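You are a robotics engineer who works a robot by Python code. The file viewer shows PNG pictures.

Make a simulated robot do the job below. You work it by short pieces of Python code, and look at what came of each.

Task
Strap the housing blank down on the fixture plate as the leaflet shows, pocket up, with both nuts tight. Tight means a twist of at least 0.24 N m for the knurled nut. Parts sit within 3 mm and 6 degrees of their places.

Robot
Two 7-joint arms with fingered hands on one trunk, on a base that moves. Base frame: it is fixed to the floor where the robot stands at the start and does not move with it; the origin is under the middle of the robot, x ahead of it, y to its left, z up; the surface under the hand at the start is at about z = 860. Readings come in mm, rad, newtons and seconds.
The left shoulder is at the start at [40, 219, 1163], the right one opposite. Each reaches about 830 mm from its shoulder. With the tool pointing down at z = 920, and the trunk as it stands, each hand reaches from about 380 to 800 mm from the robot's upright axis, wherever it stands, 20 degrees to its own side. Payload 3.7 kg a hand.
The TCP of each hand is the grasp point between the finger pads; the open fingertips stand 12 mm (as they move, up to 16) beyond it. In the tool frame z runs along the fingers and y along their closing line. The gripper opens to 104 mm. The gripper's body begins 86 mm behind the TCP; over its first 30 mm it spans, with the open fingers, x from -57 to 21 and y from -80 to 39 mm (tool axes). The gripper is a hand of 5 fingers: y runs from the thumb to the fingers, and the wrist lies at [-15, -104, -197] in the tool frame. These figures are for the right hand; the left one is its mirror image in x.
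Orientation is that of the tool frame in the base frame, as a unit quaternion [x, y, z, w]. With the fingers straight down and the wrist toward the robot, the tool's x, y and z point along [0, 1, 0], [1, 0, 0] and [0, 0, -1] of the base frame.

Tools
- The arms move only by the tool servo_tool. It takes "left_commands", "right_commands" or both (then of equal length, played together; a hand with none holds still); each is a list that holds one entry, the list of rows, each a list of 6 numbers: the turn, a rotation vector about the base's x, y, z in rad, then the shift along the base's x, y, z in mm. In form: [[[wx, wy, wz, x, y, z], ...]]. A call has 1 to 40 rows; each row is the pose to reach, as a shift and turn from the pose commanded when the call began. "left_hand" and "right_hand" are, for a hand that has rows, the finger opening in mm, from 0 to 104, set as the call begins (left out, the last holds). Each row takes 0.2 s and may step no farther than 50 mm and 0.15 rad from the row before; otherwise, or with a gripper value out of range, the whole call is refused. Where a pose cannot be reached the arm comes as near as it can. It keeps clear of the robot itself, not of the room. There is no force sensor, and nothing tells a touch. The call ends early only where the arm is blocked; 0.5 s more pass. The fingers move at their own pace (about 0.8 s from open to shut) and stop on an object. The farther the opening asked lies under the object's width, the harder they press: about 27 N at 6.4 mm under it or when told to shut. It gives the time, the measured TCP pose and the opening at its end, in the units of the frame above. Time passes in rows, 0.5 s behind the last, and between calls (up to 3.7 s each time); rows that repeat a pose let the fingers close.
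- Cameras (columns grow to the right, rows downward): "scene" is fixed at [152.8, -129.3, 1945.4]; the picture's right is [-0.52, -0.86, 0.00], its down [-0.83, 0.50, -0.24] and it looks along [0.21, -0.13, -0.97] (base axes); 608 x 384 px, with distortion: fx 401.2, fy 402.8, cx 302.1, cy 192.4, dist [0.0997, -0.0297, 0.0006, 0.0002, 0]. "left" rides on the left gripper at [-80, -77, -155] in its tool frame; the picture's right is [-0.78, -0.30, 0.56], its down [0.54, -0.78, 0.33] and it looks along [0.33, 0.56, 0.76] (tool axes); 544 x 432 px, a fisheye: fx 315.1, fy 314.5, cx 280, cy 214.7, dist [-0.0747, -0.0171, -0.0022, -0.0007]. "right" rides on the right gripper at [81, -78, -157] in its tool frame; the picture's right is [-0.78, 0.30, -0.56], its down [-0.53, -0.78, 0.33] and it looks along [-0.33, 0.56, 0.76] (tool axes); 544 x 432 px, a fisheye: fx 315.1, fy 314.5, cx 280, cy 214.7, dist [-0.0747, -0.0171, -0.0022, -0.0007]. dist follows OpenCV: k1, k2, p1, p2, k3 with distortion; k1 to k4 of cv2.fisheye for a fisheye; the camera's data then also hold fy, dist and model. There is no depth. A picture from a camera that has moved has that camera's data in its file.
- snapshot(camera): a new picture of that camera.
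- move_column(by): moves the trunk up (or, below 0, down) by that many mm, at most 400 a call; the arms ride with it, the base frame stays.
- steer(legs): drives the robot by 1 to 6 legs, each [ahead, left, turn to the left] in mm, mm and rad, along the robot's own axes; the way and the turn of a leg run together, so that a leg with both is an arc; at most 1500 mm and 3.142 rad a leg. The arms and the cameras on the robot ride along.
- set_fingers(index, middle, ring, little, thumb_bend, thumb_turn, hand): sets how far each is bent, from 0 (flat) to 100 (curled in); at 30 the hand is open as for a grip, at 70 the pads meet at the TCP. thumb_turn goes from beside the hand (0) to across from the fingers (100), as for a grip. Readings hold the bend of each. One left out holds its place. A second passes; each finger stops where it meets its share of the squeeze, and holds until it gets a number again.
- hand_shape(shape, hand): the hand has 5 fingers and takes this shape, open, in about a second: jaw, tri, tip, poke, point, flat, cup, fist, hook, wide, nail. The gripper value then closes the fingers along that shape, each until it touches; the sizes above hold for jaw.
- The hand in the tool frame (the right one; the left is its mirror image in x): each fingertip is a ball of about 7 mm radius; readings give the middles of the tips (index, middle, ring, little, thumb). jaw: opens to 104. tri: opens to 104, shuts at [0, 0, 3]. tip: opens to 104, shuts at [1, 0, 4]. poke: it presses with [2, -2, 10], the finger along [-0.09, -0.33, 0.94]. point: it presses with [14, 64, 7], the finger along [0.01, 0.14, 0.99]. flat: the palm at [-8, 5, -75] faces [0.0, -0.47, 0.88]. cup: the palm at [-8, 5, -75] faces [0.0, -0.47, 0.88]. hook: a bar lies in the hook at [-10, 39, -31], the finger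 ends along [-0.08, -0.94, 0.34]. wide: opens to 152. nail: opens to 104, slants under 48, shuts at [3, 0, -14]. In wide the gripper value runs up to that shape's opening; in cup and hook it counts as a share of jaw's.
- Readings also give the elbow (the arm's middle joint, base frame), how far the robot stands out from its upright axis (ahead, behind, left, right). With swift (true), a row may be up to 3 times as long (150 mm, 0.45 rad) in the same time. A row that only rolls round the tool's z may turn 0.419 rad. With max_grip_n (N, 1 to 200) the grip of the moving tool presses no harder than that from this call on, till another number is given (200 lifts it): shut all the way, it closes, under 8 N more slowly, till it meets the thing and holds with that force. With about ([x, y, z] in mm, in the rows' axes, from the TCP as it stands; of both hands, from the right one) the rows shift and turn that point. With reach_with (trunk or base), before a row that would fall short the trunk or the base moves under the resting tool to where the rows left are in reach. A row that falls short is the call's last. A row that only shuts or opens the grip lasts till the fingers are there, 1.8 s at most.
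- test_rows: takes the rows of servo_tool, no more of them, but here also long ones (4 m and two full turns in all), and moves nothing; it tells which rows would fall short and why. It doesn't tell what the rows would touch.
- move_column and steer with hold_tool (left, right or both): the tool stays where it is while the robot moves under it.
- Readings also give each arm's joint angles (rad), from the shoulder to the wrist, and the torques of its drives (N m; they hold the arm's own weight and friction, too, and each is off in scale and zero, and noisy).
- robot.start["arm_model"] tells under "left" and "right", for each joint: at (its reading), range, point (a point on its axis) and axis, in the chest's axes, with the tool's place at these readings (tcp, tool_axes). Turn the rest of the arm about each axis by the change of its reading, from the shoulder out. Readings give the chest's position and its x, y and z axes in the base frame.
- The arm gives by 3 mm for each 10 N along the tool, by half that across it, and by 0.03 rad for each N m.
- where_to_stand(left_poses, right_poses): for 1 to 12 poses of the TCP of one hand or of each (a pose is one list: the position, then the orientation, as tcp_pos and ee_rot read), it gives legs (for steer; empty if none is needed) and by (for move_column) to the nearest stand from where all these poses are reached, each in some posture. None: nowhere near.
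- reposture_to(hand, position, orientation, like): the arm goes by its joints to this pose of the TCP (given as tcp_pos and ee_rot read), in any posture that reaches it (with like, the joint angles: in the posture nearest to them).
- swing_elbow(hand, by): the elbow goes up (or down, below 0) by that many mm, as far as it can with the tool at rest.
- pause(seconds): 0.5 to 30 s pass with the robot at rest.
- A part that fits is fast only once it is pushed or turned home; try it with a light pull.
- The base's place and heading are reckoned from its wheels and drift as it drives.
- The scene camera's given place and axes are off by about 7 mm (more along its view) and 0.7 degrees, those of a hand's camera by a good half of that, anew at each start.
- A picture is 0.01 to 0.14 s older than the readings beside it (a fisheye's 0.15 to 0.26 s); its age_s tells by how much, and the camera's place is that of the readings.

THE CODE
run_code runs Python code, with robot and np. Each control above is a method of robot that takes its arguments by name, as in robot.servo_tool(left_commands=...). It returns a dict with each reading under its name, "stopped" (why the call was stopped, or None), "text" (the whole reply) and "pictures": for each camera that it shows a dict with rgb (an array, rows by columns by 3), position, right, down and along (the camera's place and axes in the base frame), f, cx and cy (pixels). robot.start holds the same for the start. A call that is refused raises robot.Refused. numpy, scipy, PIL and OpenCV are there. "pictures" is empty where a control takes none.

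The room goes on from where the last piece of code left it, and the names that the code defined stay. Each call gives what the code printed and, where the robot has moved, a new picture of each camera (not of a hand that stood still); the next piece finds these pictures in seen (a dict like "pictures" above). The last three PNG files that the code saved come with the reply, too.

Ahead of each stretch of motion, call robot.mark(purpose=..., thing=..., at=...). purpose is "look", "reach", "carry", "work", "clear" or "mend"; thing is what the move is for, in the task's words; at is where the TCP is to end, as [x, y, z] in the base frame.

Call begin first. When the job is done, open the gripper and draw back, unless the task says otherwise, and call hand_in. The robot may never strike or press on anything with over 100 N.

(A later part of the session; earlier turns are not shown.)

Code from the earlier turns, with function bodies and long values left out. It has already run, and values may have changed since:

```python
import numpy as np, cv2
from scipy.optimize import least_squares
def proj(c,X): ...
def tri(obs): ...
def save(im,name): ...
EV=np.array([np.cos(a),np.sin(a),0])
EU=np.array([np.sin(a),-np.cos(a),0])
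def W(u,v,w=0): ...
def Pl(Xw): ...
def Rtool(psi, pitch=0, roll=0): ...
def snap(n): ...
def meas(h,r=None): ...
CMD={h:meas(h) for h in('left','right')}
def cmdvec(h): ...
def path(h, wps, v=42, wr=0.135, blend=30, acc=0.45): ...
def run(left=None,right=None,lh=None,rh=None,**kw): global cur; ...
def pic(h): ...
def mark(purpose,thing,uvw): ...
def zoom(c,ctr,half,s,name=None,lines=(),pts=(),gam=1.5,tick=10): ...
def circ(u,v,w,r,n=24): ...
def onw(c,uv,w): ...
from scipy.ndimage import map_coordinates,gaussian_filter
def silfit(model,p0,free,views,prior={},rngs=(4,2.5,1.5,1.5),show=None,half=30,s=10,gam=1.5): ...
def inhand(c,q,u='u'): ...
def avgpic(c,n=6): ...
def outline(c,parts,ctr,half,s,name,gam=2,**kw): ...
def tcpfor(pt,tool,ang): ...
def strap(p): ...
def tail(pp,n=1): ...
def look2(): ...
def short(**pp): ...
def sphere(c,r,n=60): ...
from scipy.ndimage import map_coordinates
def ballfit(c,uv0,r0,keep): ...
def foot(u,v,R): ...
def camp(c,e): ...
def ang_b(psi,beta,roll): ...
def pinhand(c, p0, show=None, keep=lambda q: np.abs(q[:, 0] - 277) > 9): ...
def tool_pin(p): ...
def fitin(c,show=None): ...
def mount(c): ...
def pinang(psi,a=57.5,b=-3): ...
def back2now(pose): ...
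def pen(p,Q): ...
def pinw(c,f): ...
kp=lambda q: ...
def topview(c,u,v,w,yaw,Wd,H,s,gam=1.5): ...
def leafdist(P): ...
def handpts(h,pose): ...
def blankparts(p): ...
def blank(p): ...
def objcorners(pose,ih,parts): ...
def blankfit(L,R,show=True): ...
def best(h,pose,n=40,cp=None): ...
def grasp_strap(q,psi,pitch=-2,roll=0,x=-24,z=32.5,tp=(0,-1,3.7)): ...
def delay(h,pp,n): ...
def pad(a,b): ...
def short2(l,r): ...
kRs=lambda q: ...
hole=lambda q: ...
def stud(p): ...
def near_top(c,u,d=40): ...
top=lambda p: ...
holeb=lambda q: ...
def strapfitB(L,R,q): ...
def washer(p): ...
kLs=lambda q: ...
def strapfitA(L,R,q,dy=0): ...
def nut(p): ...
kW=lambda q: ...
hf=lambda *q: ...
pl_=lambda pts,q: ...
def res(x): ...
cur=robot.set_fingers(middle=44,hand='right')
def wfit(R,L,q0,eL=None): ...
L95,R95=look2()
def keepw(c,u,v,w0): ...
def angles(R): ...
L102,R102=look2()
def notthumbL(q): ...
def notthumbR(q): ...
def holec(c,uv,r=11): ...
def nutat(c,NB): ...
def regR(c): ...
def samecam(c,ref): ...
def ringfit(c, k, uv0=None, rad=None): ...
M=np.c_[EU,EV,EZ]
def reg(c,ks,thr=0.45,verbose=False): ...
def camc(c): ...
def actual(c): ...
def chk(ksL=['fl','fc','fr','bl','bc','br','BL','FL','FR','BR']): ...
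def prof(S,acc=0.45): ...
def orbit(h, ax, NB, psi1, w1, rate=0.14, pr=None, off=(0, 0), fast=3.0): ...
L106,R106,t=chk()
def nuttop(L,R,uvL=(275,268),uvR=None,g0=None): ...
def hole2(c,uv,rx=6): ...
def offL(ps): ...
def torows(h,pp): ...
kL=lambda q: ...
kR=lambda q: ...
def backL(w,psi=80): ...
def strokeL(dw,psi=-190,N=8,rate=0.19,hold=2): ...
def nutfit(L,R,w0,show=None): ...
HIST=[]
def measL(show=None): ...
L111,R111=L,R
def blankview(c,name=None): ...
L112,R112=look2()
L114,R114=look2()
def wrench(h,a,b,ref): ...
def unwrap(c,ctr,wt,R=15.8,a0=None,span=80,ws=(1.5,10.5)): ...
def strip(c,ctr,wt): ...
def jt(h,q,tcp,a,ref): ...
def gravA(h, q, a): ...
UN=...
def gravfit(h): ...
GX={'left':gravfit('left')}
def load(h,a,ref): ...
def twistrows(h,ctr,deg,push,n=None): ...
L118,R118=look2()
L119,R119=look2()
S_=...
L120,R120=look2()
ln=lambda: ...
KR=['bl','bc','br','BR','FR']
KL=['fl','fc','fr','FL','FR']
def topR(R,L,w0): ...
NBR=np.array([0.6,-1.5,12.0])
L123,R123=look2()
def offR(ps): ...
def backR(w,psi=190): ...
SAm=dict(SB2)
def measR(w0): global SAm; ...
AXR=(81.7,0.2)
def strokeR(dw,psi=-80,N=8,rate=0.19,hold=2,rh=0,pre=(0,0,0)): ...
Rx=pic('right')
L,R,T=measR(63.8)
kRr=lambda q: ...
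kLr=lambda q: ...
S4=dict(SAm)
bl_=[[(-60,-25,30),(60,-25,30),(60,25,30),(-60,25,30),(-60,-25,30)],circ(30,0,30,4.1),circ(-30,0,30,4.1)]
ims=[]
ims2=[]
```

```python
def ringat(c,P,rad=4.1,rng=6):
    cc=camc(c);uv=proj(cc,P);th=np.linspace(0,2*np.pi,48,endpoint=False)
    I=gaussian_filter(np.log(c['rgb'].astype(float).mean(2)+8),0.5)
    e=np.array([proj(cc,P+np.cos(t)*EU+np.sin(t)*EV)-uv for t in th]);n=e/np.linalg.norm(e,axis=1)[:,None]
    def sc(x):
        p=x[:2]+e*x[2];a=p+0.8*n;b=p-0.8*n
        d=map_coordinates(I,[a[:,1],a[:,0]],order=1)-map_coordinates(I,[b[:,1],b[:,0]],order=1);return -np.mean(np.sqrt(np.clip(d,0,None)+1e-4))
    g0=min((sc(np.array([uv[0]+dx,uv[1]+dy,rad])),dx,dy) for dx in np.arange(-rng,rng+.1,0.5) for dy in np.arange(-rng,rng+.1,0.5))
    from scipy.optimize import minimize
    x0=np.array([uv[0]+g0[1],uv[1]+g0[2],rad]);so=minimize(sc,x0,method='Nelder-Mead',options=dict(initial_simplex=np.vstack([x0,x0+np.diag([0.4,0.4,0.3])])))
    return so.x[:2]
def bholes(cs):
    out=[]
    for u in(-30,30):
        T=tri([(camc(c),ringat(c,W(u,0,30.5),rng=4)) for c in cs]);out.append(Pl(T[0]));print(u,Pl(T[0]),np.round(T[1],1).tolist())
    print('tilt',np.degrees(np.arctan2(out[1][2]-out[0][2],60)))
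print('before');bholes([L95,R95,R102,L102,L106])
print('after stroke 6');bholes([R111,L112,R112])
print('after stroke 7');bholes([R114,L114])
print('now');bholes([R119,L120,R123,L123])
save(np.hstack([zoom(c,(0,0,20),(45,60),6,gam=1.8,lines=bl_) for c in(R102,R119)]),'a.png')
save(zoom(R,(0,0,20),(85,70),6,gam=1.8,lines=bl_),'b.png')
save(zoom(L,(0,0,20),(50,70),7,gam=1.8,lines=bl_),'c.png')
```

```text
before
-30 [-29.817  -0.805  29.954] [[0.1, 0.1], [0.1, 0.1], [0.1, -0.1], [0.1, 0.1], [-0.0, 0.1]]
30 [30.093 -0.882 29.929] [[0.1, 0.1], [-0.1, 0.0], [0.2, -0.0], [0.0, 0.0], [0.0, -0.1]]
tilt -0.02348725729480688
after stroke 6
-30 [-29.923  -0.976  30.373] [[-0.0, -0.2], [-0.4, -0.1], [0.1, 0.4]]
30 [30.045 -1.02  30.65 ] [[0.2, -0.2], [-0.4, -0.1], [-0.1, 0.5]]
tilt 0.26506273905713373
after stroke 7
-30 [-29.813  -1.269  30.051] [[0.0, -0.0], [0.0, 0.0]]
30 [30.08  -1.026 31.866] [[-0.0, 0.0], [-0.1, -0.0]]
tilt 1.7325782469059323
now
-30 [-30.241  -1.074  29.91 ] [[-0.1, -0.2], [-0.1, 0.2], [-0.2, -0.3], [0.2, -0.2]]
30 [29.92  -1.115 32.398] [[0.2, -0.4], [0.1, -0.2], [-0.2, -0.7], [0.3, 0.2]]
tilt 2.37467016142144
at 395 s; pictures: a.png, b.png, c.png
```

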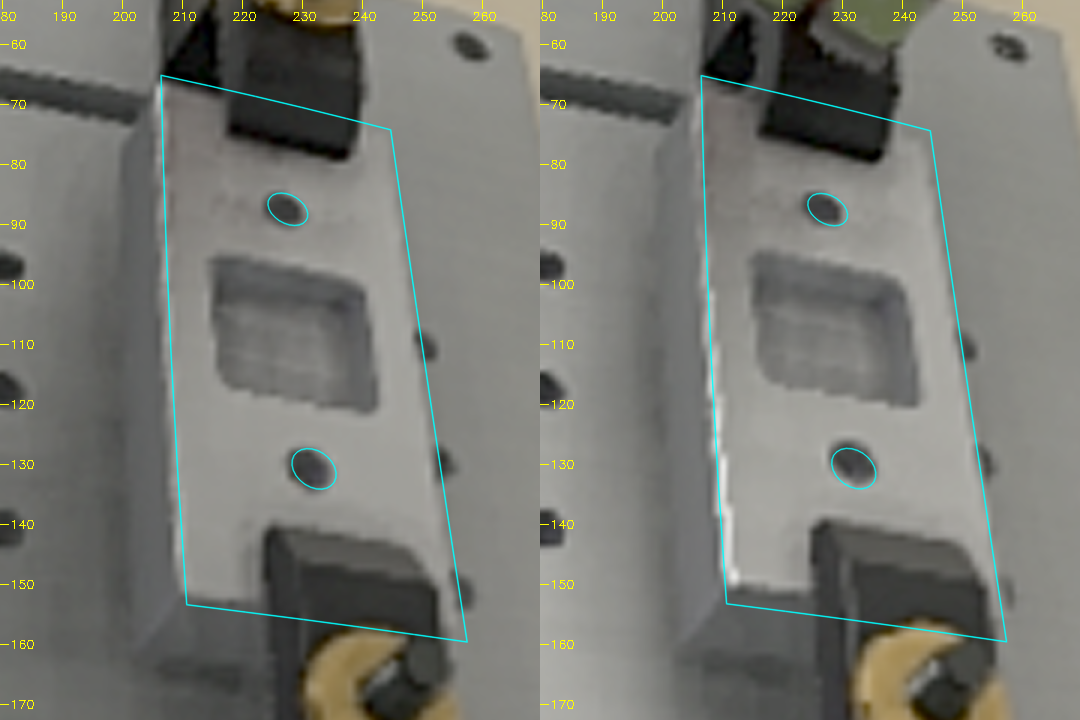

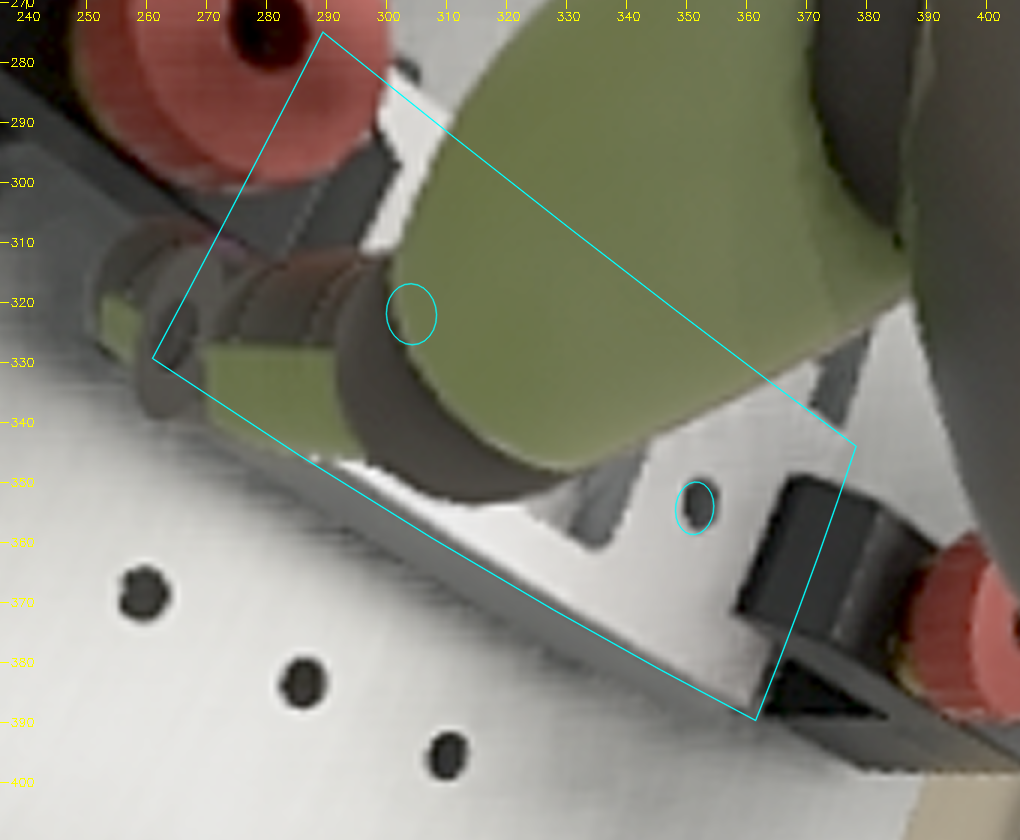

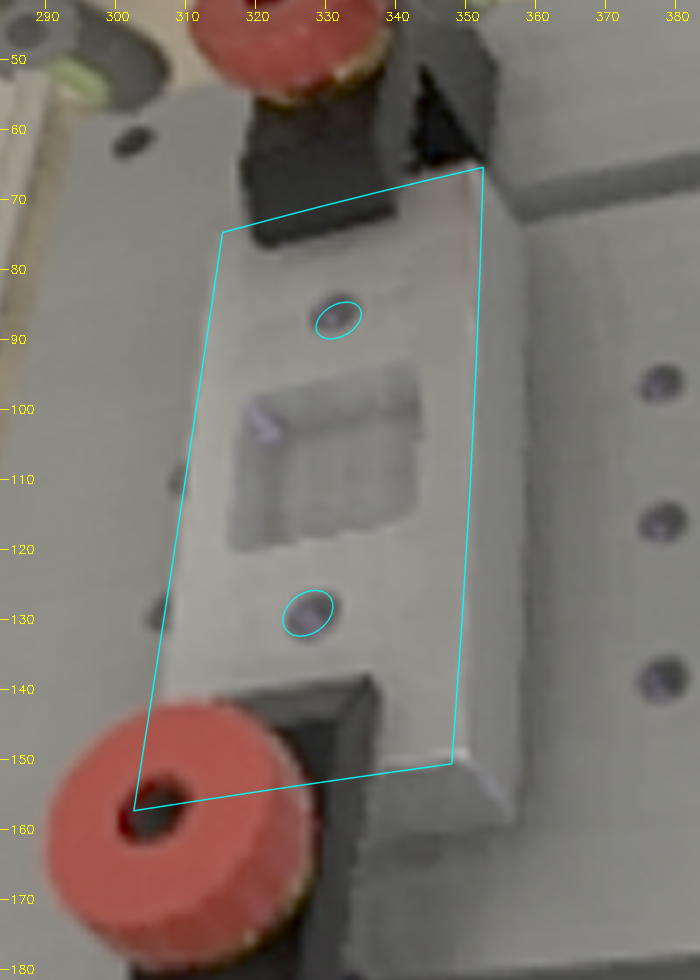

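```python
S5=dict(SAm);S5.update(tv=2.3,w=1.85,yaw=179,v=0,u=81.5)
S5=silfit(strap,S5,['u','v','yaw'],[(R,'dark',kRr),(L,'dark',kLr)],rngs=(2.5,1.5,1.5),show='a.png',half=55,s=6)
S6=silfit(strap,S5,['u','v','yaw','w','tv'],[(R,'dark',kRr),(L,'dark',kLr)],rngs=(1.5,1.5))
S7=silfit(strap,dict(S5),['u','v','yaw','w','tv'],[(R119,'dark',lambda q:(q[:,1]>195)|(q[:,1]<152)),(L120,'dark',kLr),(R120,'dark',lambda q:((q[:,0]<238)&(q[:,1]<270))|(q[:,0]<212))],rngs=(2.5,1.5,1.5),show='b.png',half=55,s=4)
S8=silfit(strap,dict(S4),['u','v','yaw'],[(R102,'dark',lambda q:(q[:,1]>195)|(q[:,1]<152)),(L106,'dark',lambda q:(q[:,1]>105)|(q[:,0]>340))],rngs=(3,1.5,1.5))
```

```text
{'u': (80.43, 0.12), 'v': (0.12, 0.11), 'yaw': (178.3, 0.18)} n [135, 82] med 0.2
{'u': (79.59, 0.15), 'v': (-0.09, 0.11), 'yaw': (178.45, 0.23), 'w': (2.36, 0.15), 'tv': (3.49, 0.21)} n [143, 80] med 0.2
{'u': (81.23, 0.08), 'v': (0.46, 0.07), 'yaw': (178.82, 0.13), 'w': (1.67, 0.1), 'tv': (2.4, 0.15)} n [239, 80, 142] med 0.21
{'u': (81.3, 0.06), 'v': (0.23, 0.06), 'yaw': (178.84, 0.1)} n [237, 188] med 0.2
at 395 s; pictures: a.png, b.png
```

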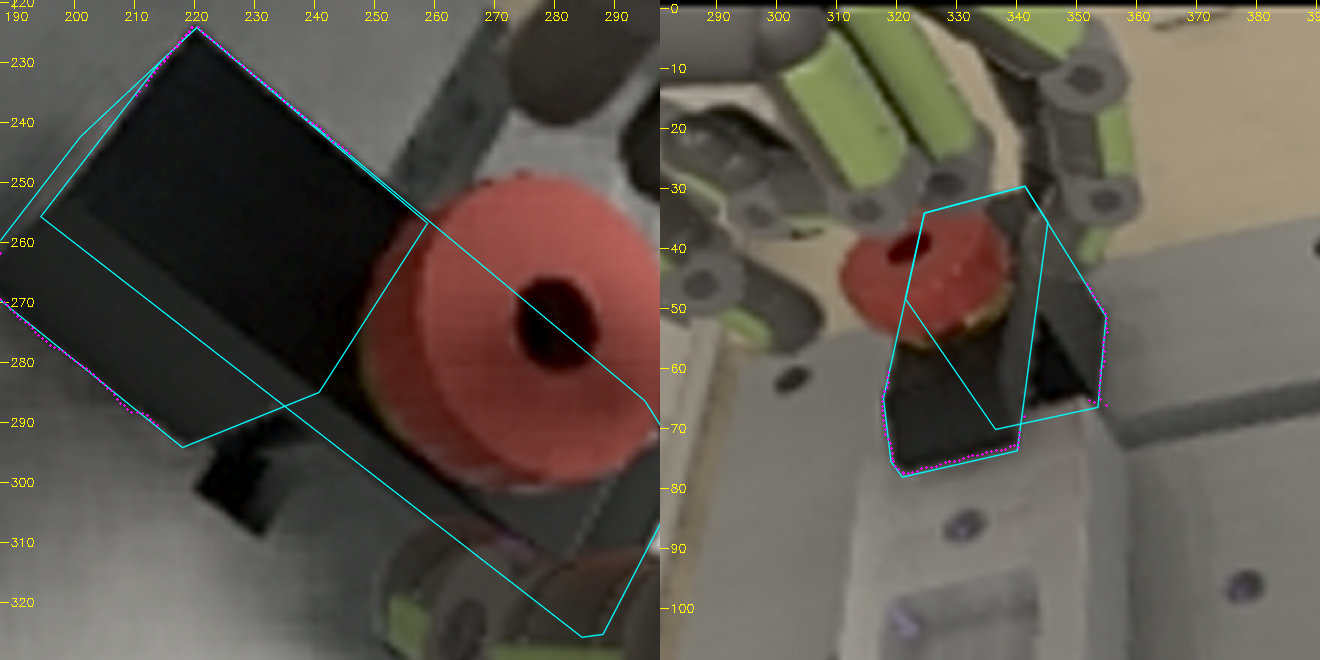

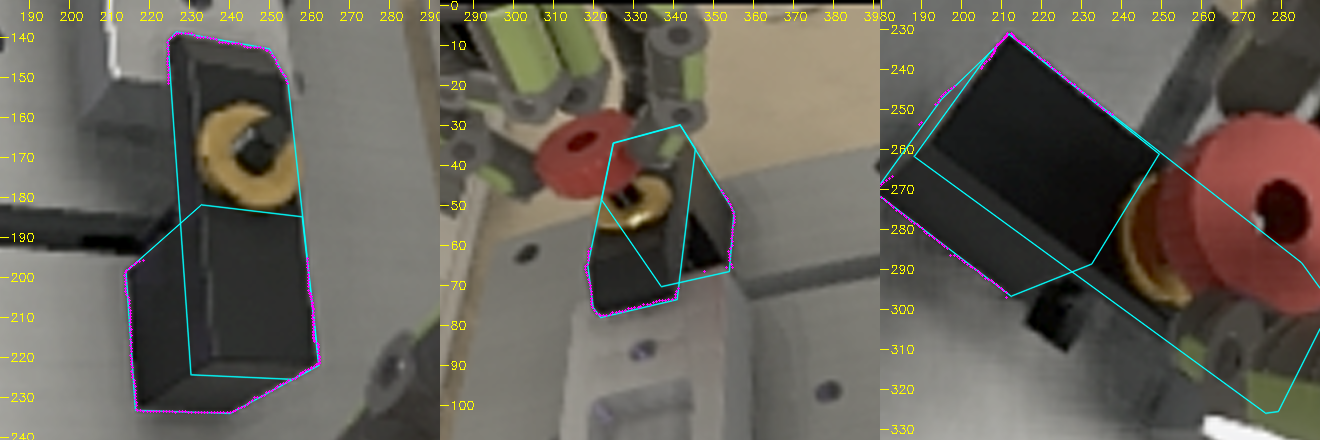

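```python
AXL=(-81.3,0.0);NB2=np.array([-0.3,-1.0,0.0])
tg=tcpfor((AXL[0],AXL[1],61.0),NB2,(-125,-1,0));tg[:2]+=[-0.7,1.0]
pl=tail(path('left',[np.r_[tg[:2],100,-120,-1,0],dict(p=tg,v=12)],v=26,blend=18))
tx=short(left=pl);print(len(pl),tx);assert tx.startswith('every')
print([round(min(np.linalg.norm(x-y) for x in handpts('left',i).values() for y in handpts('right',cmdvec('right')).values())) for i in pl])
print(np.round(pl[:,:4]))
mark('mend','knurled nut',tg)
run(left=pl)
un4=dict(cur);UN['left'].append((un4['left_joint angles'],un4['left_joint torques']))
L125,R125=look2();avgpic(L125,8);reg(L125,['fl','fc','fr','FL','FR','BL'],verbose=True);reg(R125,KR)
b=holec(L125,proj(camc(L125),W(-81.3,0,60.5)))[0];T=onw(L125,b,60.5);print(T,inhand(L125,dict(u=T[0],v=T[1],w=T[2]))[0],Pl(actual(L125)[0])-cmdvec('left')[:3])
zoom(L125,b+[5,2],60,6,'b.png',gam=1.8)
```

```text
14 every row is in reach
[194, 185, 172, 159, 147, 135, 124, 115, 105, 99, 96, 95, 94, 94]
[[-182.  -15.  100.  -60.]
 [-174.  -13.  100.  -65.]
 [-161.  -11.  100.  -72.]
 [-149.  -10.  100.  -80.]
 [-136.   -8.  100.  -87.]
 [-123.   -6.  100.  -95.]
 [-110.   -4.  100. -102.]
 [ -98.   -2.  100. -110.]
 [ -86.   -0.   96. -118.]
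 [ -81.    1.   83. -122.]
 [ -81.    1.   71. -124.]
 [ -81.    1.   64. -125.]
 [ -81.    1.   61. -125.]
 [ -81.    1.   61. -125.]]
t 398.3 rows 14 stopped None
["left joints allow a turn about the tool's z of: [1.222, -1.047]"]
left at [-80.862   3.772  60.708] [-124.682   -1.179   -0.029] err [ 0.147  3.1   -0.309] [-0.126 -0.13   0.318] gap 47.9 elbow [-393. -101.  282.] q [1.602, 0.412, -1.681, 1.4, 2.257, -1.262, -1.319]
left [-0.052  0.077 -0.043] [-0.762 -0.171 -0.179] {'fl': [-0.1, -0.1], 'fc': [-0.2, 0.1], 'FL': [0.0, 0.1], 'FR': [0.1, -0.1], 'BL': [0.1, -0.1]}
[-81.012   0.285  60.5  ] [-1.715 -0.066 -0.597] [ 1.04   0.977 -1.112]
b.png x0,y0,s 221 206 6
at 398 s; pictures: scene, left, b.png
```

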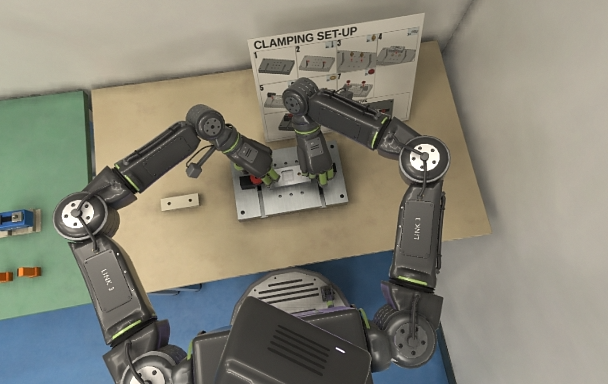

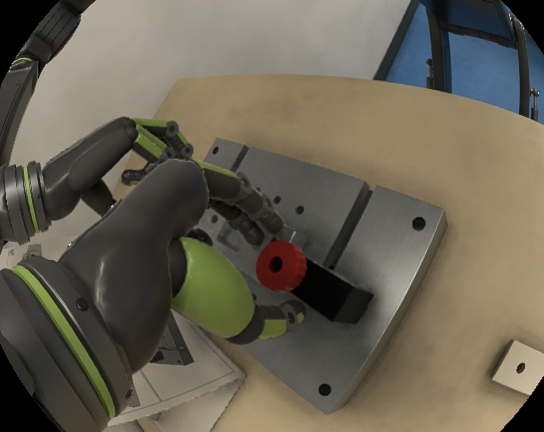

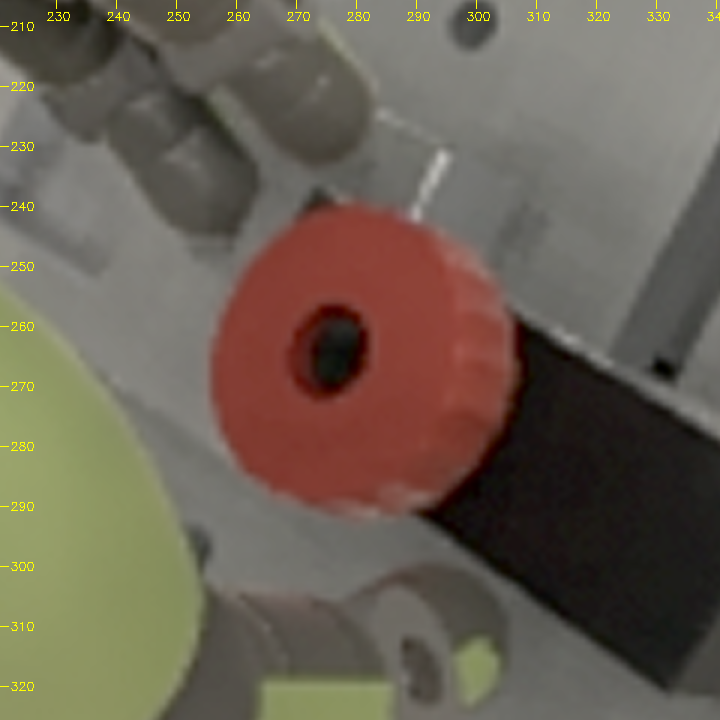

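```python
def twistrows(h,ctr,deg,push,step=4.5,dw=0):
    # deg>0 clockwise; push: lean of the commanded TCP against the way the fingers drag the hand
    c0=cmdvec(h);s=prof(abs(deg)/step);out=[]
    for x in s:
        ps=c0[3]-deg*x;a=np.radians(-deg*x);Rr=np.array([[np.cos(a),-np.sin(a)],[np.sin(a),np.cos(a)]])
        p=np.array(ctr)+Rr@(c0[:2]-np.array(ctr));xa=(M.T@Rtool(ps,0,0))[:2,0]
        out.append(np.r_[p-np.sign(deg)*xa*push*x,c0[2]+dw*x,ps,c0[4:]])
    return np.array(out)
pp=delay('left',twistrows('left',(-81.0-1.0,0.3-1.0),-28,1.5),3);print(np.round(pp[2:,:4],1))
mark('mend','knurled nut',pp[-1])
run(left=pp,lh=20,max_grip_n=200)
ld4=dict(cur);GX['left']=gravfit('left')
snap('left');L126,R126=look2();avgpic(L126,8);reg(L126,['fl','fc','fr','FL','FR','BL']);reg(R126,KR)
print(ld4['left_joint torques'],L126['tips'][[0,1,4]].tolist(),Pl(actual(L126)[0]),angles(actual(L126)[1]))
w3,J3=load('left',ld4,(-81.3,0,56))
b=holec(L126,proj(camc(L126),W(-81,0,60.5)))[0];T=onw(L126,b,60.5);print(T,inhand(L126,dict(u=T[0],v=T[1],w=T[2]))[0])
zoom(L126,b+[5,2],60,6,'b.png',gam=1.8)
im=np.vstack([strip(L118,(-81.6,0),60.9),strip(L125,(-81.0,0.3),60.5),strip(L126,T[:2],60.5)])
save(cv2.resize(np.roll(im,200,1),None,fx=2,fy=3,interpolation=cv2.INTER_CUBIC),'a.png')
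```

```text
[[ -81.     0.7   61.  -125. ]
 [ -81.     0.7   61.  -124.1]
 [ -81.     0.9   61.  -121.4]
 [ -81.     1.2   61.  -117.3]
 [ -81.1    1.4   61.  -113.1]
 [ -81.1    1.7   61.  -108.9]
 [ -81.3    2.    61.  -104.7]
 [ -81.4    2.2   61.  -100.6]
 [ -81.5    2.4   61.   -97.9]
 [ -81.6    2.5   61.   -97. ]]
t 401.8 rows 12 stopped None
["left joints allow a turn about the tool's z of: [1.745, -0.524]"]
left at [-80.101   2.884  60.908] [-96.944  -1.306  -0.034] err [ 1.486  0.418 -0.109] [-0.071 -0.3    0.056] gap 22.2 elbow [-435. -125.  302.] q [1.714, 0.552, -1.801, 1.66, 2.145, -0.885, -0.803]
[ 1.424  1.529  0.131  0.006  0.724 -0.737  0.179  0.117  0.05  -0.028  0.021 -0.069 -0.087] 
res [[ 0.138  0.303 -0.015  0.074 -0.077  0.158  0.042]
 [-0.023  0.024  0.167 -0.229 -0.182 -0.159  0.02 ]
 [-0.035  0.015 -0.19  -0.003  0.044 -0.088 -0.033]
 [ 0.311  0.158 -0.007  0.14   0.107  0.103  0.04 ]
 [-0.403 -0.508  0.042  0.019  0.107 -0.011 -0.067]]
[10.65, 0.65, 5.9, -0.91, 0.43, 0.1, 0.07] [[-9.4, 19.2, 5.1], [8.4, 18.0, 4.0], [3.8, -21.1, 2.4]] [-79.587   1.991  60.384] [-97.392  -1.333  -0.018]
d [-0.318  0.507 -0.07  -0.334 -0.067 -0.403  0.147]
F [-1.8 -0.3  0.5] T [-0.07  0.09  0.1 ] sd [0.94 1.02 0.83 0.21 0.19 0.18] res [ 0.38  0.19 -0.3   0.16  0.02  0.03 -0.02]
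[-81.246   0.226  60.5  ] [-1.964 -1.416 -0.148]
b.png x0,y0,s 222 208 6
at 402 s; pictures: scene, left, b.png, a.png
```

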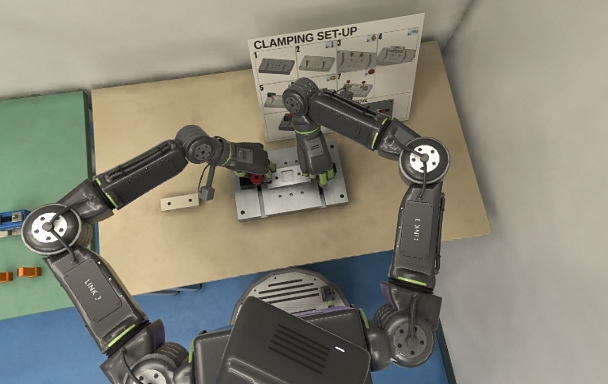

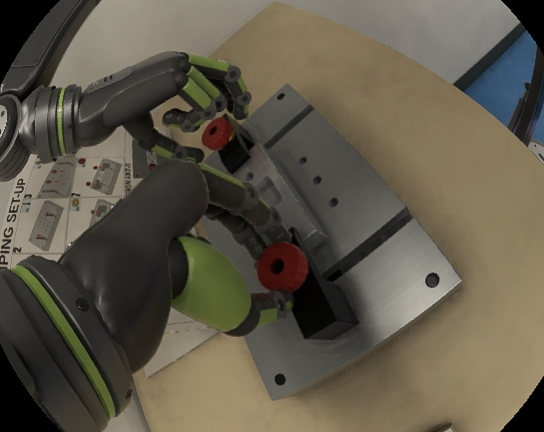

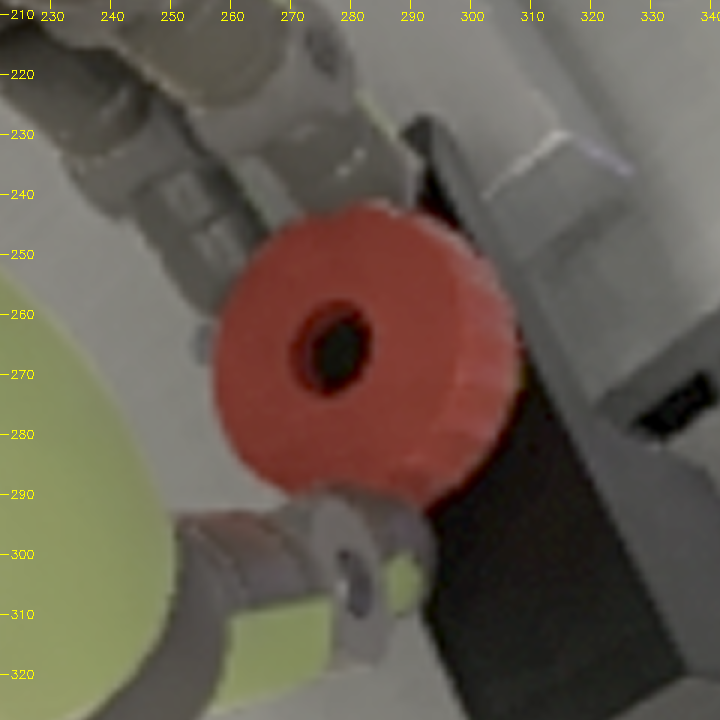

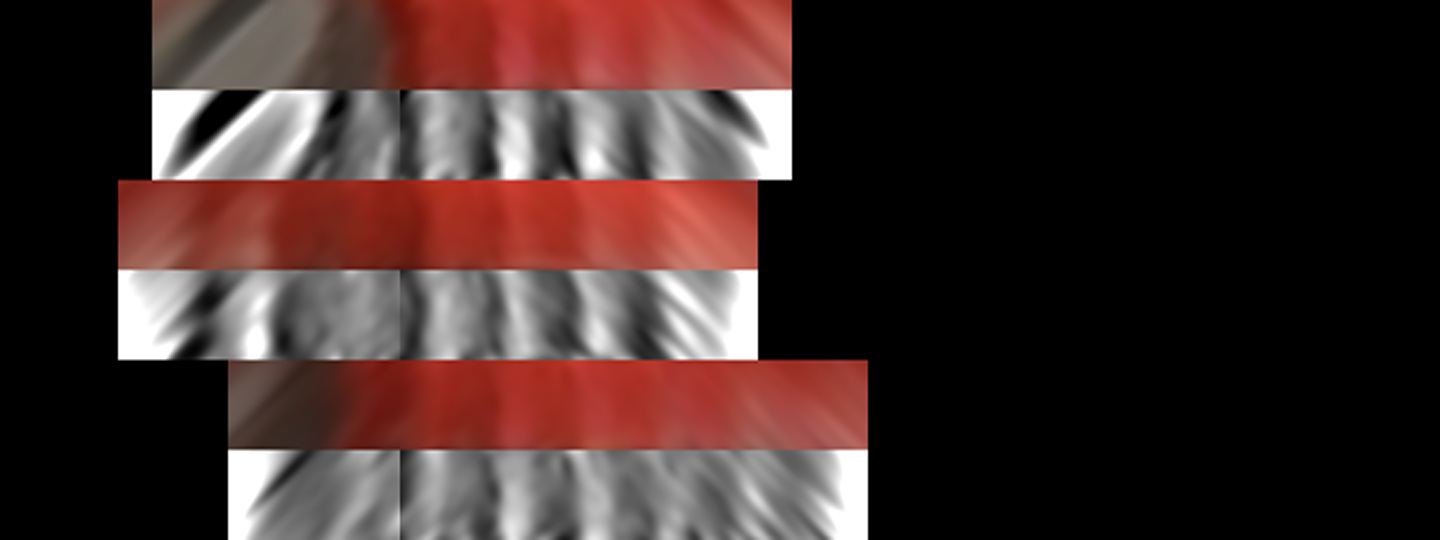

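```python
pp=orbit('left',(-81.4,0.1),np.array([-0.8,-1.4,0]),-25,cmdvec('left')[2]+0.2,off=(-1.7,0.3),rate=0.14)
tx=short(left=pp);assert tx.startswith('every'),tx
mark('mend','knurled nut',pp[-1])
run(left=pp,lh=22,max_grip_n=10)
print(cur['left_joint torques']);load('left',dict(cur),(-81.3,0,56))
snap('left');L127,R127=look2();avgpic(L127,4);reg(L127,['fl','fc','fr','FL','FR'],verbose=True);reg(R127,KR)
print(L127['tips'][[0,1,4]].tolist(),Pl(actual(L127)[0])-cmdvec('left')[:3])
def btilt(c):
    ws=[]
    for u in(-30,30):
        uv=ringat(c,W(u,-1,31),rng=3.5);cc=camc(c)
        so=least_squares(lambda x:proj(cc,W(u,-1,x[0]))-uv,[30.]);ws.append(so.x[0]);print(u,round(so.x[0],2),np.round(so.fun,1))
    return ws
btilt(L106);btilt(L114);btilt(L127)
save(zoom(L127,(0,0,20),(75,85),5,gam=1.8,lines=[circ(30,-1,30,4.1),circ(-30,-1,30,4.1)]),'b.png')
outline(L127,strap(S8),(55,0,30),(40,40),7,'c.png',gam=1.8)
```

```text
t 404.7 rows 12 stopped None
["left joints allow a turn about the tool's z of: [0.524, -2.094]"]
left at [-83.824   4.262  59.708] [-24.731  -1.172   0.138] err [-0.59   2.255 -1.509] [0.214 0.053 0.269] gap 24.3 elbow [-409. -131.  376.] q [1.979, 0.456, -2.063, 2.087, 1.012, -0.934, 1.471]
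[9.63, -0.63, 6.01, -1.11, -0.35, 0.77, 0.06]
d [-0.178 -1.094  0.949  0.24   0.289  0.746  0.138]
F [ 3.1 -0.7  0.2] T [-0.22  0.03  0.01] sd [1.18 0.98 1.14 0.2  0.2  0.15] res [-0.12  0.09 -0.03  0.33 -0.07 -0.02  0.05]
left [ 0.016 -0.019 -0.341] [ 0.39   0.276 -0.347] {'fl': [-0.0, 0.1], 'fc': [0.0, -0.0], 'fr': [-0.0, -0.0], 'FL': [-0.0, -0.1], 'FR': [0.1, 0.0]}
[[-9.7, 20.0, 4.0], [8.5, 17.6, 5.2], [0.7, -22.9, 2.7]] [-0.909  1.564 -1.428]
-30 30.4 [-0.1  0.1]
30 30.03 [ 0.1 -0.1]
-30 29.89 [-0.2  0.3]
30 31.85 [-0.1  0.1]
-30 29.84 [ 0.7 -0.7]
30 31.78 [ 1.3 -0.7]
c.png [368.  83.] 7
at 405 s; pictures: scene, left, b.png, c.png
```

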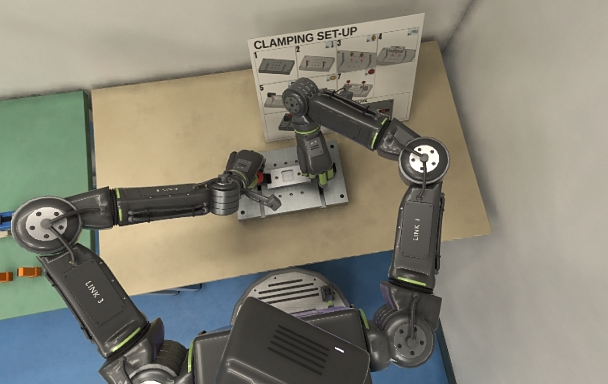

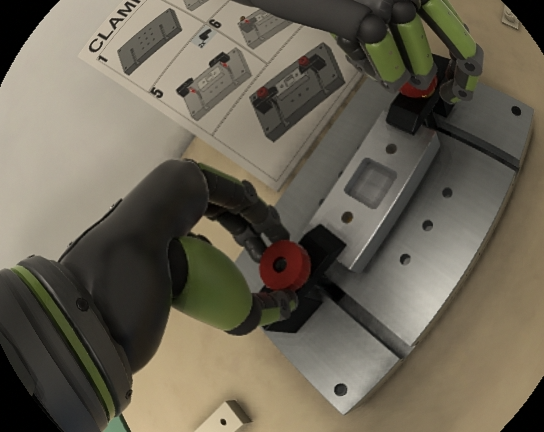

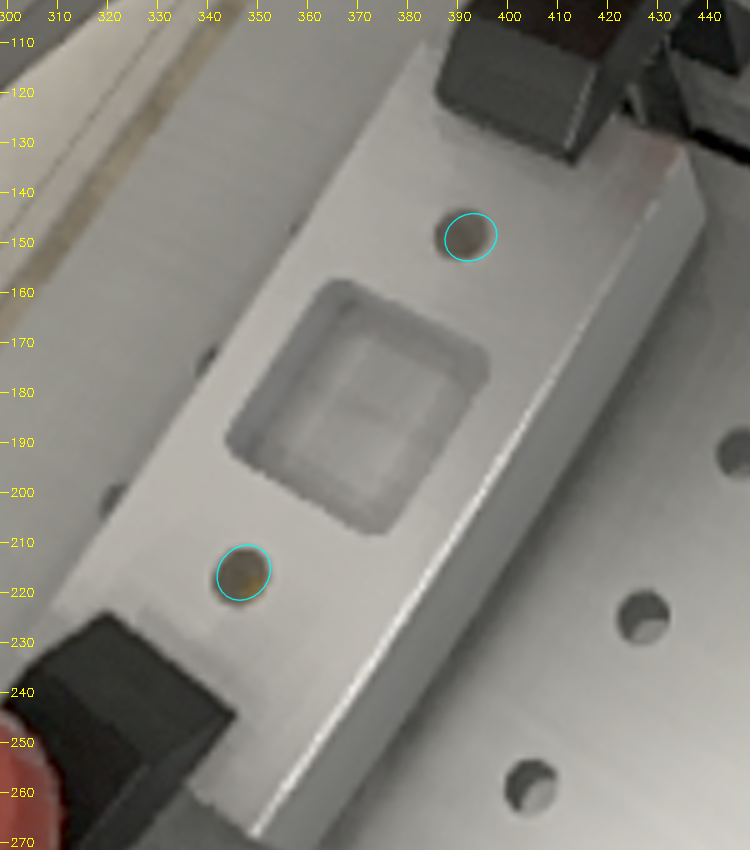

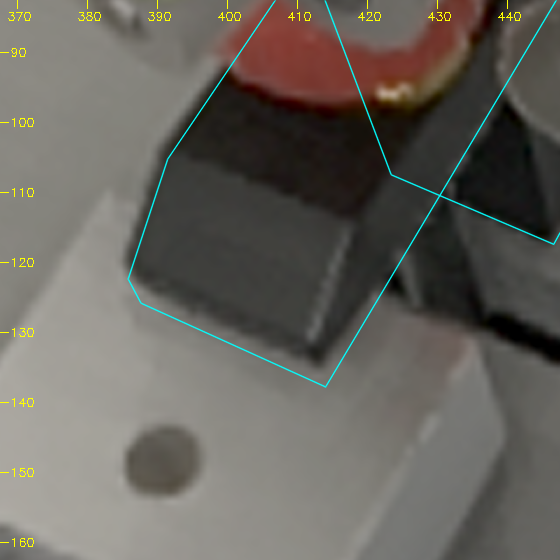

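```python
L128,R128=look2();avgpic(L128,6);avgpic(R128,4);reg(L128,['fl','fc','fr','FL','FR'],verbose=True);reg(R128,KR,verbose=True)
btilt(L128)
T=tri([(camc(c),ringat(c,W(-30,-1,30.),rng=3)) for c in(L128,R128)]);print(Pl(T[0]),T[1])
Sx=silfit(strap,dict(S5),['u','v','yaw','w','tv'],[(R128,'dark',kRr),(L128,'dark',lambda q:(q[:,1]>103)&((q[:,0]<421)|(q[:,0]>445)))],rngs=(2.5,1.5,1.5),prior={'u':0.7},show='a.png',half=55,s=6)
Sl=silfit(strap,dict(S_),['u','v','yaw','w','tv'],[(L128,'dark',lambda q:(q[:,0]>305)|(q[:,1]>322)),(R128,'dark',lambda q:(q[:,0]<385))],rngs=(2.5,1.5,1.5),prior={'w':0.5,'tv':0.5},show='b.png',half=65,s=5)
b=holec(L128,proj(camc(L128),W(-81.5,0.8,60.5)))[0];print(b,onw(L128,b,60.5))
zoom(L128,b+[5,2],40,8,'c.png',gam=1.8)
```

```text
left [ 0.016 -0.019 -0.342] [ 0.388  0.275 -0.348] {'fl': [-0.0, 0.1], 'fc': [0.0, -0.0], 'fr': [-0.0, -0.0], 'FL': [-0.0, -0.1], 'FR': [0.1, 0.0]}
right [-0.012  0.003  0.041] [ 0.222 -0.449 -0.076] {'bl': [-0.0, -0.1], 'bc': [-0.0, -0.1], 'br': [0.1, 0.1], 'BR': [-0.2, 0.0], 'FR': [0.1, 0.1]}
-30 29.84 [ 0.7 -0.8]
30 31.79 [ 1.3 -0.7]
[-30.703  -1.055  30.051] [array([ 0.036, -0.005]), array([0.012, 0.024])]
{'u': (80.01, 0.16), 'v': (-0.15, 0.08), 'yaw': (178.61, 0.16), 'w': (1.74, 0.15), 'tv': (2.47, 0.19)} n [145, 105] med 0.19
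{'u': (-81.52, 0.1), 'v': (0.21, 0.06), 'yaw': (-2.44, 0.1), 'w': (-0.67, 0.11), 'tv': (0.2, 0.17)} n [240, 113] med 0.2
[279.068 264.184] [-81.045   0.437  60.5  ]
c.png x0,y0,s 244 226 8
at 405 s; pictures: a.png, b.png, c.png
```

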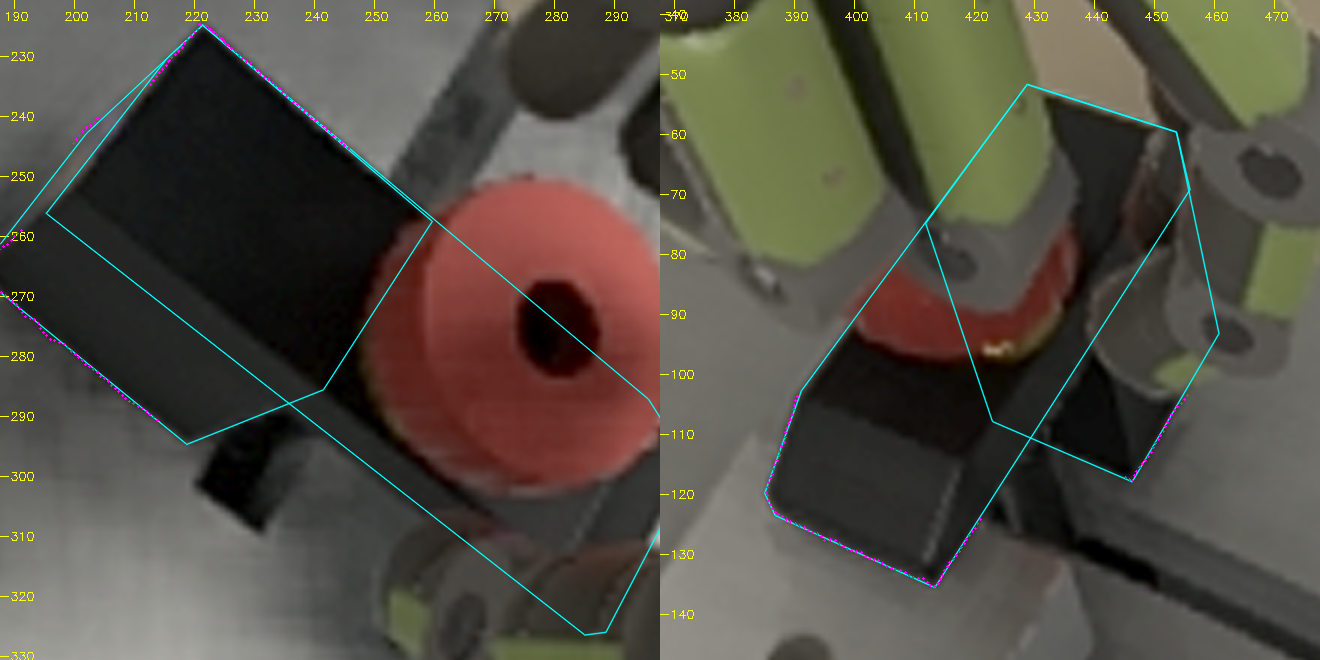

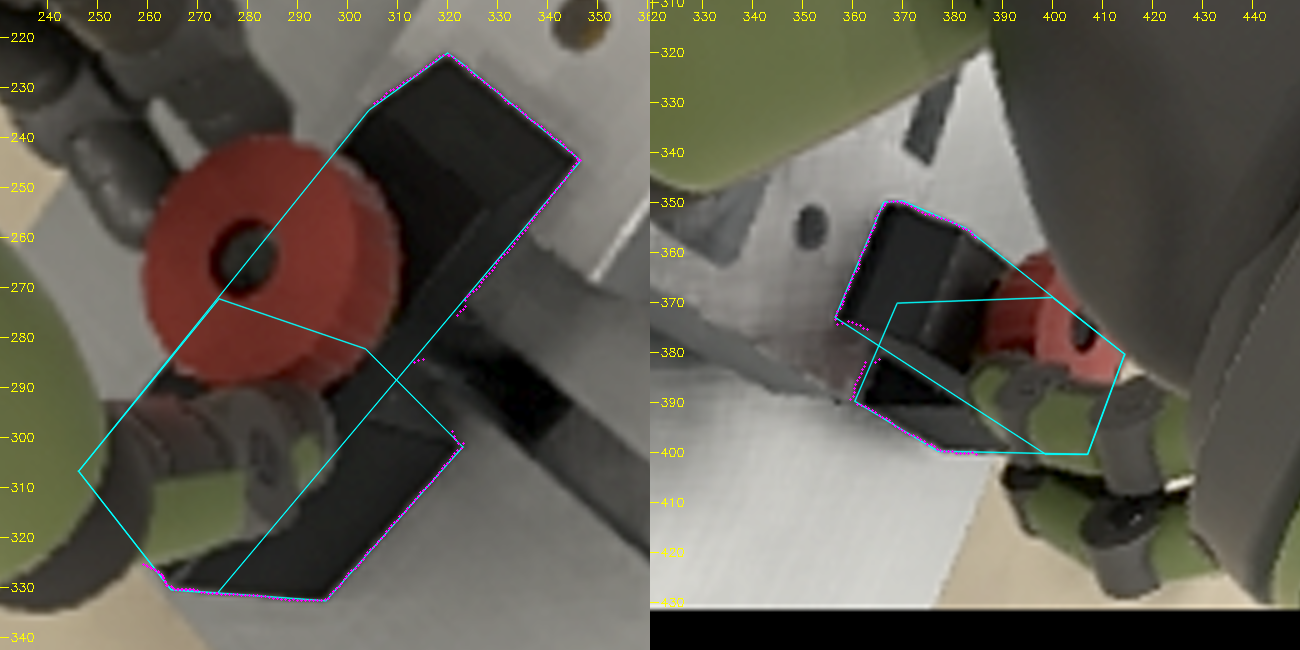

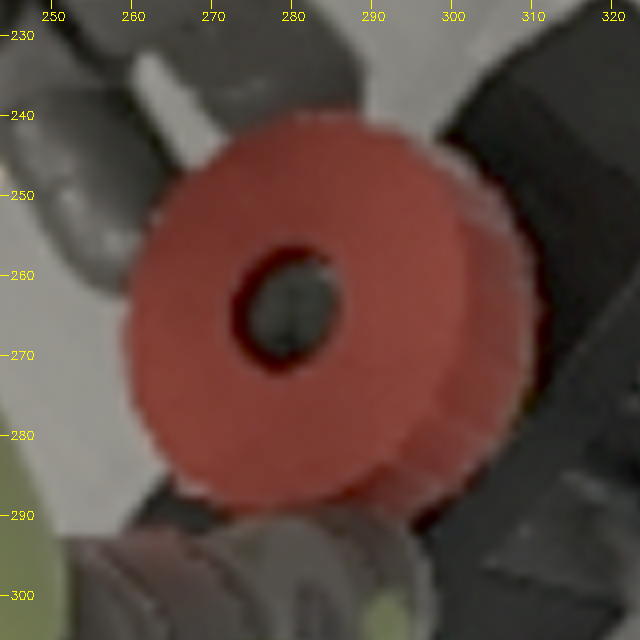

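```python
pp=orbit('left',(-81.4,0.1),np.array([-0.8,-1.4,0]),-5,cmdvec('left')[2]+0.3,off=(-0.3,-1.0),rate=0.12,fast=1.2)
tx=short(left=pp);assert tx.startswith('every'),tx
print([round(min(np.linalg.norm(x-y) for x in handpts('left',i).values() for y in handpts('right',cmdvec('right')).values())) for i in pp])
mark('mend','knurled nut',pp[-1])
run(left=pp)
l0=cmdvec('left')
pl=delay('left',path('left',[dict(p=l0+[0,0,42,-8,0,0],v=18),(-175,-12,98,-55,-1,0)],v=30,blend=20),2)
tx=short(left=pl);assert tx.startswith('every'),tx
mark('clear','knurled nut',pl[-1])
run(left=tail(pl),lh=48)
L129,R129=look2();avgpic(L129,4);reg(L129,KL,verbose=True);reg(R129,KR)
btilt(L129)
Sx=silfit(strap,dict(S5),['u','v','yaw','w','tv'],[(R129,'dark',kRr),(L129,'dark',kLr)],rngs=(2.5,1.5,1.5),prior={'u':0.3},show='a.png',half=55,s=6)
T=topR(R129,L129,64)
```

```text
[128, 130, 131, 123, 119, 118]
t 406.4 rows 6 stopped None
["left joints allow a turn about the tool's z of: [0.873, -1.745]"]
left at [-83.552   1.266  61.408] [-4.974 -0.948  0.215] err [-1.177  0.702 -0.109] [-0.033  0.219  0.026] gap 23.3 elbow [-374. -120.  378.] q [1.977, 0.34, -2.023, 2.073, 1.061, -1.197, 1.813]
t 410.6 rows 13 stopped None
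["left joints allow a turn about the tool's z of: [3.142, -3.142]"]
left at [-174.705  -11.738   96.608] [-54.924  -1.009  -0.244] err [ 0.295  0.262 -1.392] [-0.194 -0.147  0.076] gap 47.7 elbow [-516. -208.  363.] q [2.075, 0.876, -2.084, 2.094, 1.641, -0.67, 0.244]
left [-0.039  0.002 -0.05 ] [ 0.506 -0.515  1.172] {'fl': [0.1, -0.0], 'fc': [0.1, -0.1], 'fr': [-0.0, -0.1], 'FL': [-0.1, 0.1], 'FR': [-0.0, 0.1]}
-30 29.15 [ 0.5 -0.4]
30 31.6 [ 0.7 -0.5]
{'u': (80.17, 0.15), 'v': (-0.1, 0.1), 'yaw': (178.79, 0.21), 'w': (2.16, 0.17), 'tv': (2.44, 0.21)} n [145, 100] med 0.2
top [81.697 -0.884 63.645] [[-0.0, 0.01], [0.0, -0.0]] tool [ 1.058 -1.203 -0.093] [280.457 275.009] [332.315  40.394]
at 411 s; pictures: scene, left, a.png
```

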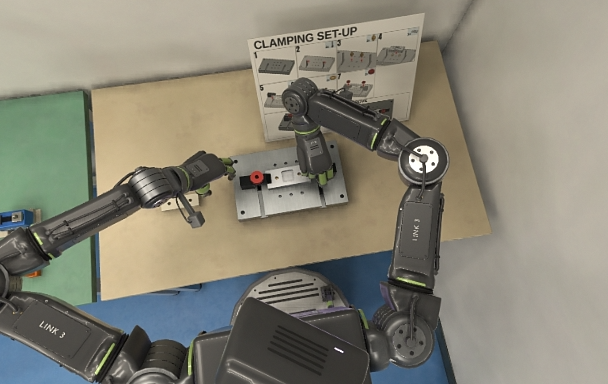

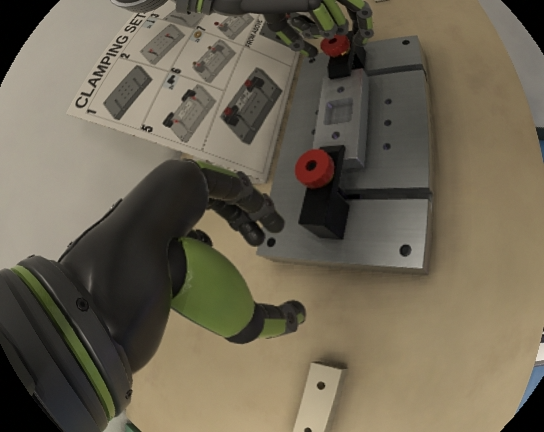

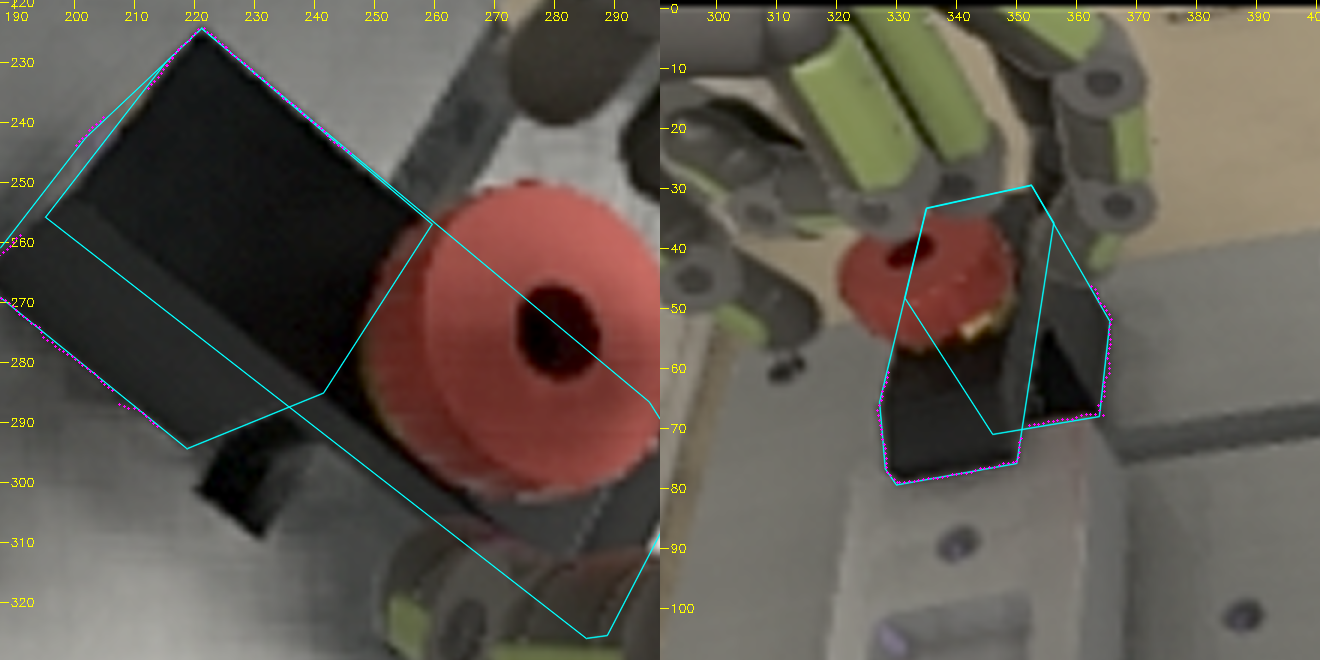

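```python
AXR=(82.1,0.0)
SAm=dict(Sx)
def measR(w0):
    global SAm
    snap('right');snap('right');L,R=look2();reg(L,KL);reg(R,KR);T=topR(R,L,w0)
    SAm=silfit(strap,dict(SAm),['u','v','yaw','w','tv'],[(R,'dark',kRr),(L,'dark',lambda q:(q[:,1]>62)|((q[:,0]>356)&(q[:,1]>47)))],rngs=(2.5,1.5,1.5),prior={'u':0.5,'w':1,'tv':1})
    print('er',Pl(actual(R)[0])-cmdvec('right')[:3]);btilt(L);HIST.append((L,R,T,SAm));return L,R,T
ims=[];top_=63.8
for i in range(2):
    strokeR(1.5,pre=(0.6,0.3,0))
    print('err',Pl(meas('right')[0])-cmdvec('right')[:3])
    top_=max(top_-1.12,62.0)
    backR(top_+1.0)
    L,R,T=measR(top_)
    ims.append(np.hstack([zoom(R,(82,0,58),48,5,gam=1.7),zoom(L,(70,0,50),30,8,gam=1.7)]))
    if abs(SAm['yaw']-179)>2:break
save(np.vstack(ims),'c.png')
```

```text
t 417.6 rows 29 stopped None
["right joints allow a turn about the tool's z of: [0.698, -5.411]"]
right at [83.584 -0.009 63.208] [-80.068  -0.125  -0.103] err [-0.798 -0.378 -0.092] [-0.08  -0.141 -0.068] gap 26.5 elbow [ 244. -117.  370.] q [1.934, 0.347, -2.028, 1.82, 1.592, -1.782, 2.754]
[8.2, 18.7, 3.1] [-9.1, 17.1, 4.2] [0.2, -22.1, 2.8] [20.23, 0.46, 5.57, -2.51, -0.05, -0.63, 0.11]
err [-0.798 -0.378 -0.092]
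t 422.8 rows 20 stopped None
["right joints allow a turn about the tool's z of: [2.443, -0.698]"]
right at [80.167 -0.866 63.308] [189.889  -0.176  -0.146] err [-2.403  0.316 -0.372] [-0.199  0.114 -0.111] gap 43.6 elbow [ 253. -109.  308.] q [1.731, 0.384, -1.855, 1.285, 2.196, -1.901, -2.426]
top [82.342  1.345 63.135] [[-0.06, 0.78], [0.28, -0.27]] tool [ 3.142 -3.113 -1.498] [278.214 274.96 ] [330.037  40.64 ]
{'u': (79.95, 0.15), 'v': (0.38, 0.1), 'yaw': (177.78, 0.2), 'w': (2.24, 0.15), 'tv': (2.68, 0.2)} n [145, 97] med 0.2
er [-2.797 -1.082 -2.022]
-30 29.06 [ 0.5 -0.4]
30 31.81 [ 1.  -0.7]
t 429.4 rows 29 stopped None
["right joints allow a turn about the tool's z of: [0.698, -5.411]"]
right at [83.935 -0.09  61.008] [-79.726  -0.114   0.01 ] err [-0.447 -0.46  -1.172] [ 0.03  -0.111  0.274] gap 23.8 elbow [ 245. -117.  364.] q [1.911, 0.354, -2.009, 1.822, 1.569, -1.799, 2.756]
[8.4, 16.9, 3.5] [-9.0, 15.4, 3.7] [-1.1, -22.7, 2.9] [21.02, 0.41, 6.51, -2.86, -0.79, -0.05, 0.26]
err [-0.447 -0.46  -1.172]
t 434.9 rows 20 stopped None
["right joints allow a turn about the tool's z of: [2.443, -0.698]"]
right at [81.115 -0.83  61.508] [189.889  -0.088  -0.073] err [-1.455  0.351 -1.492] [-0.1    0.057 -0.111] gap 45.0 elbow [ 254. -109.  306.] q [1.712, 0.387, -1.841, 1.286, 2.175, -1.901, -2.421]
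top [82.79   0.893 62.078] [[-0.03, 0.33], [0.12, -0.12]] tool [ 2.352 -2.134 -0.213] [278.525 275.003] [330.996  40.911]
{'u': (79.99, 0.13), 'v': (-0.13, 0.1), 'yaw': (176.59, 0.19), 'w': (1.27, 0.14), 'tv': (1.54, 0.18)} n [139, 101] med 0.18
er [-1.73  -0.432 -1.131]
-30 28.88 [ 0.6 -0.5]
30 30.73 [ 1.2 -0.8]
at 435 s; pictures: scene, c.png
```

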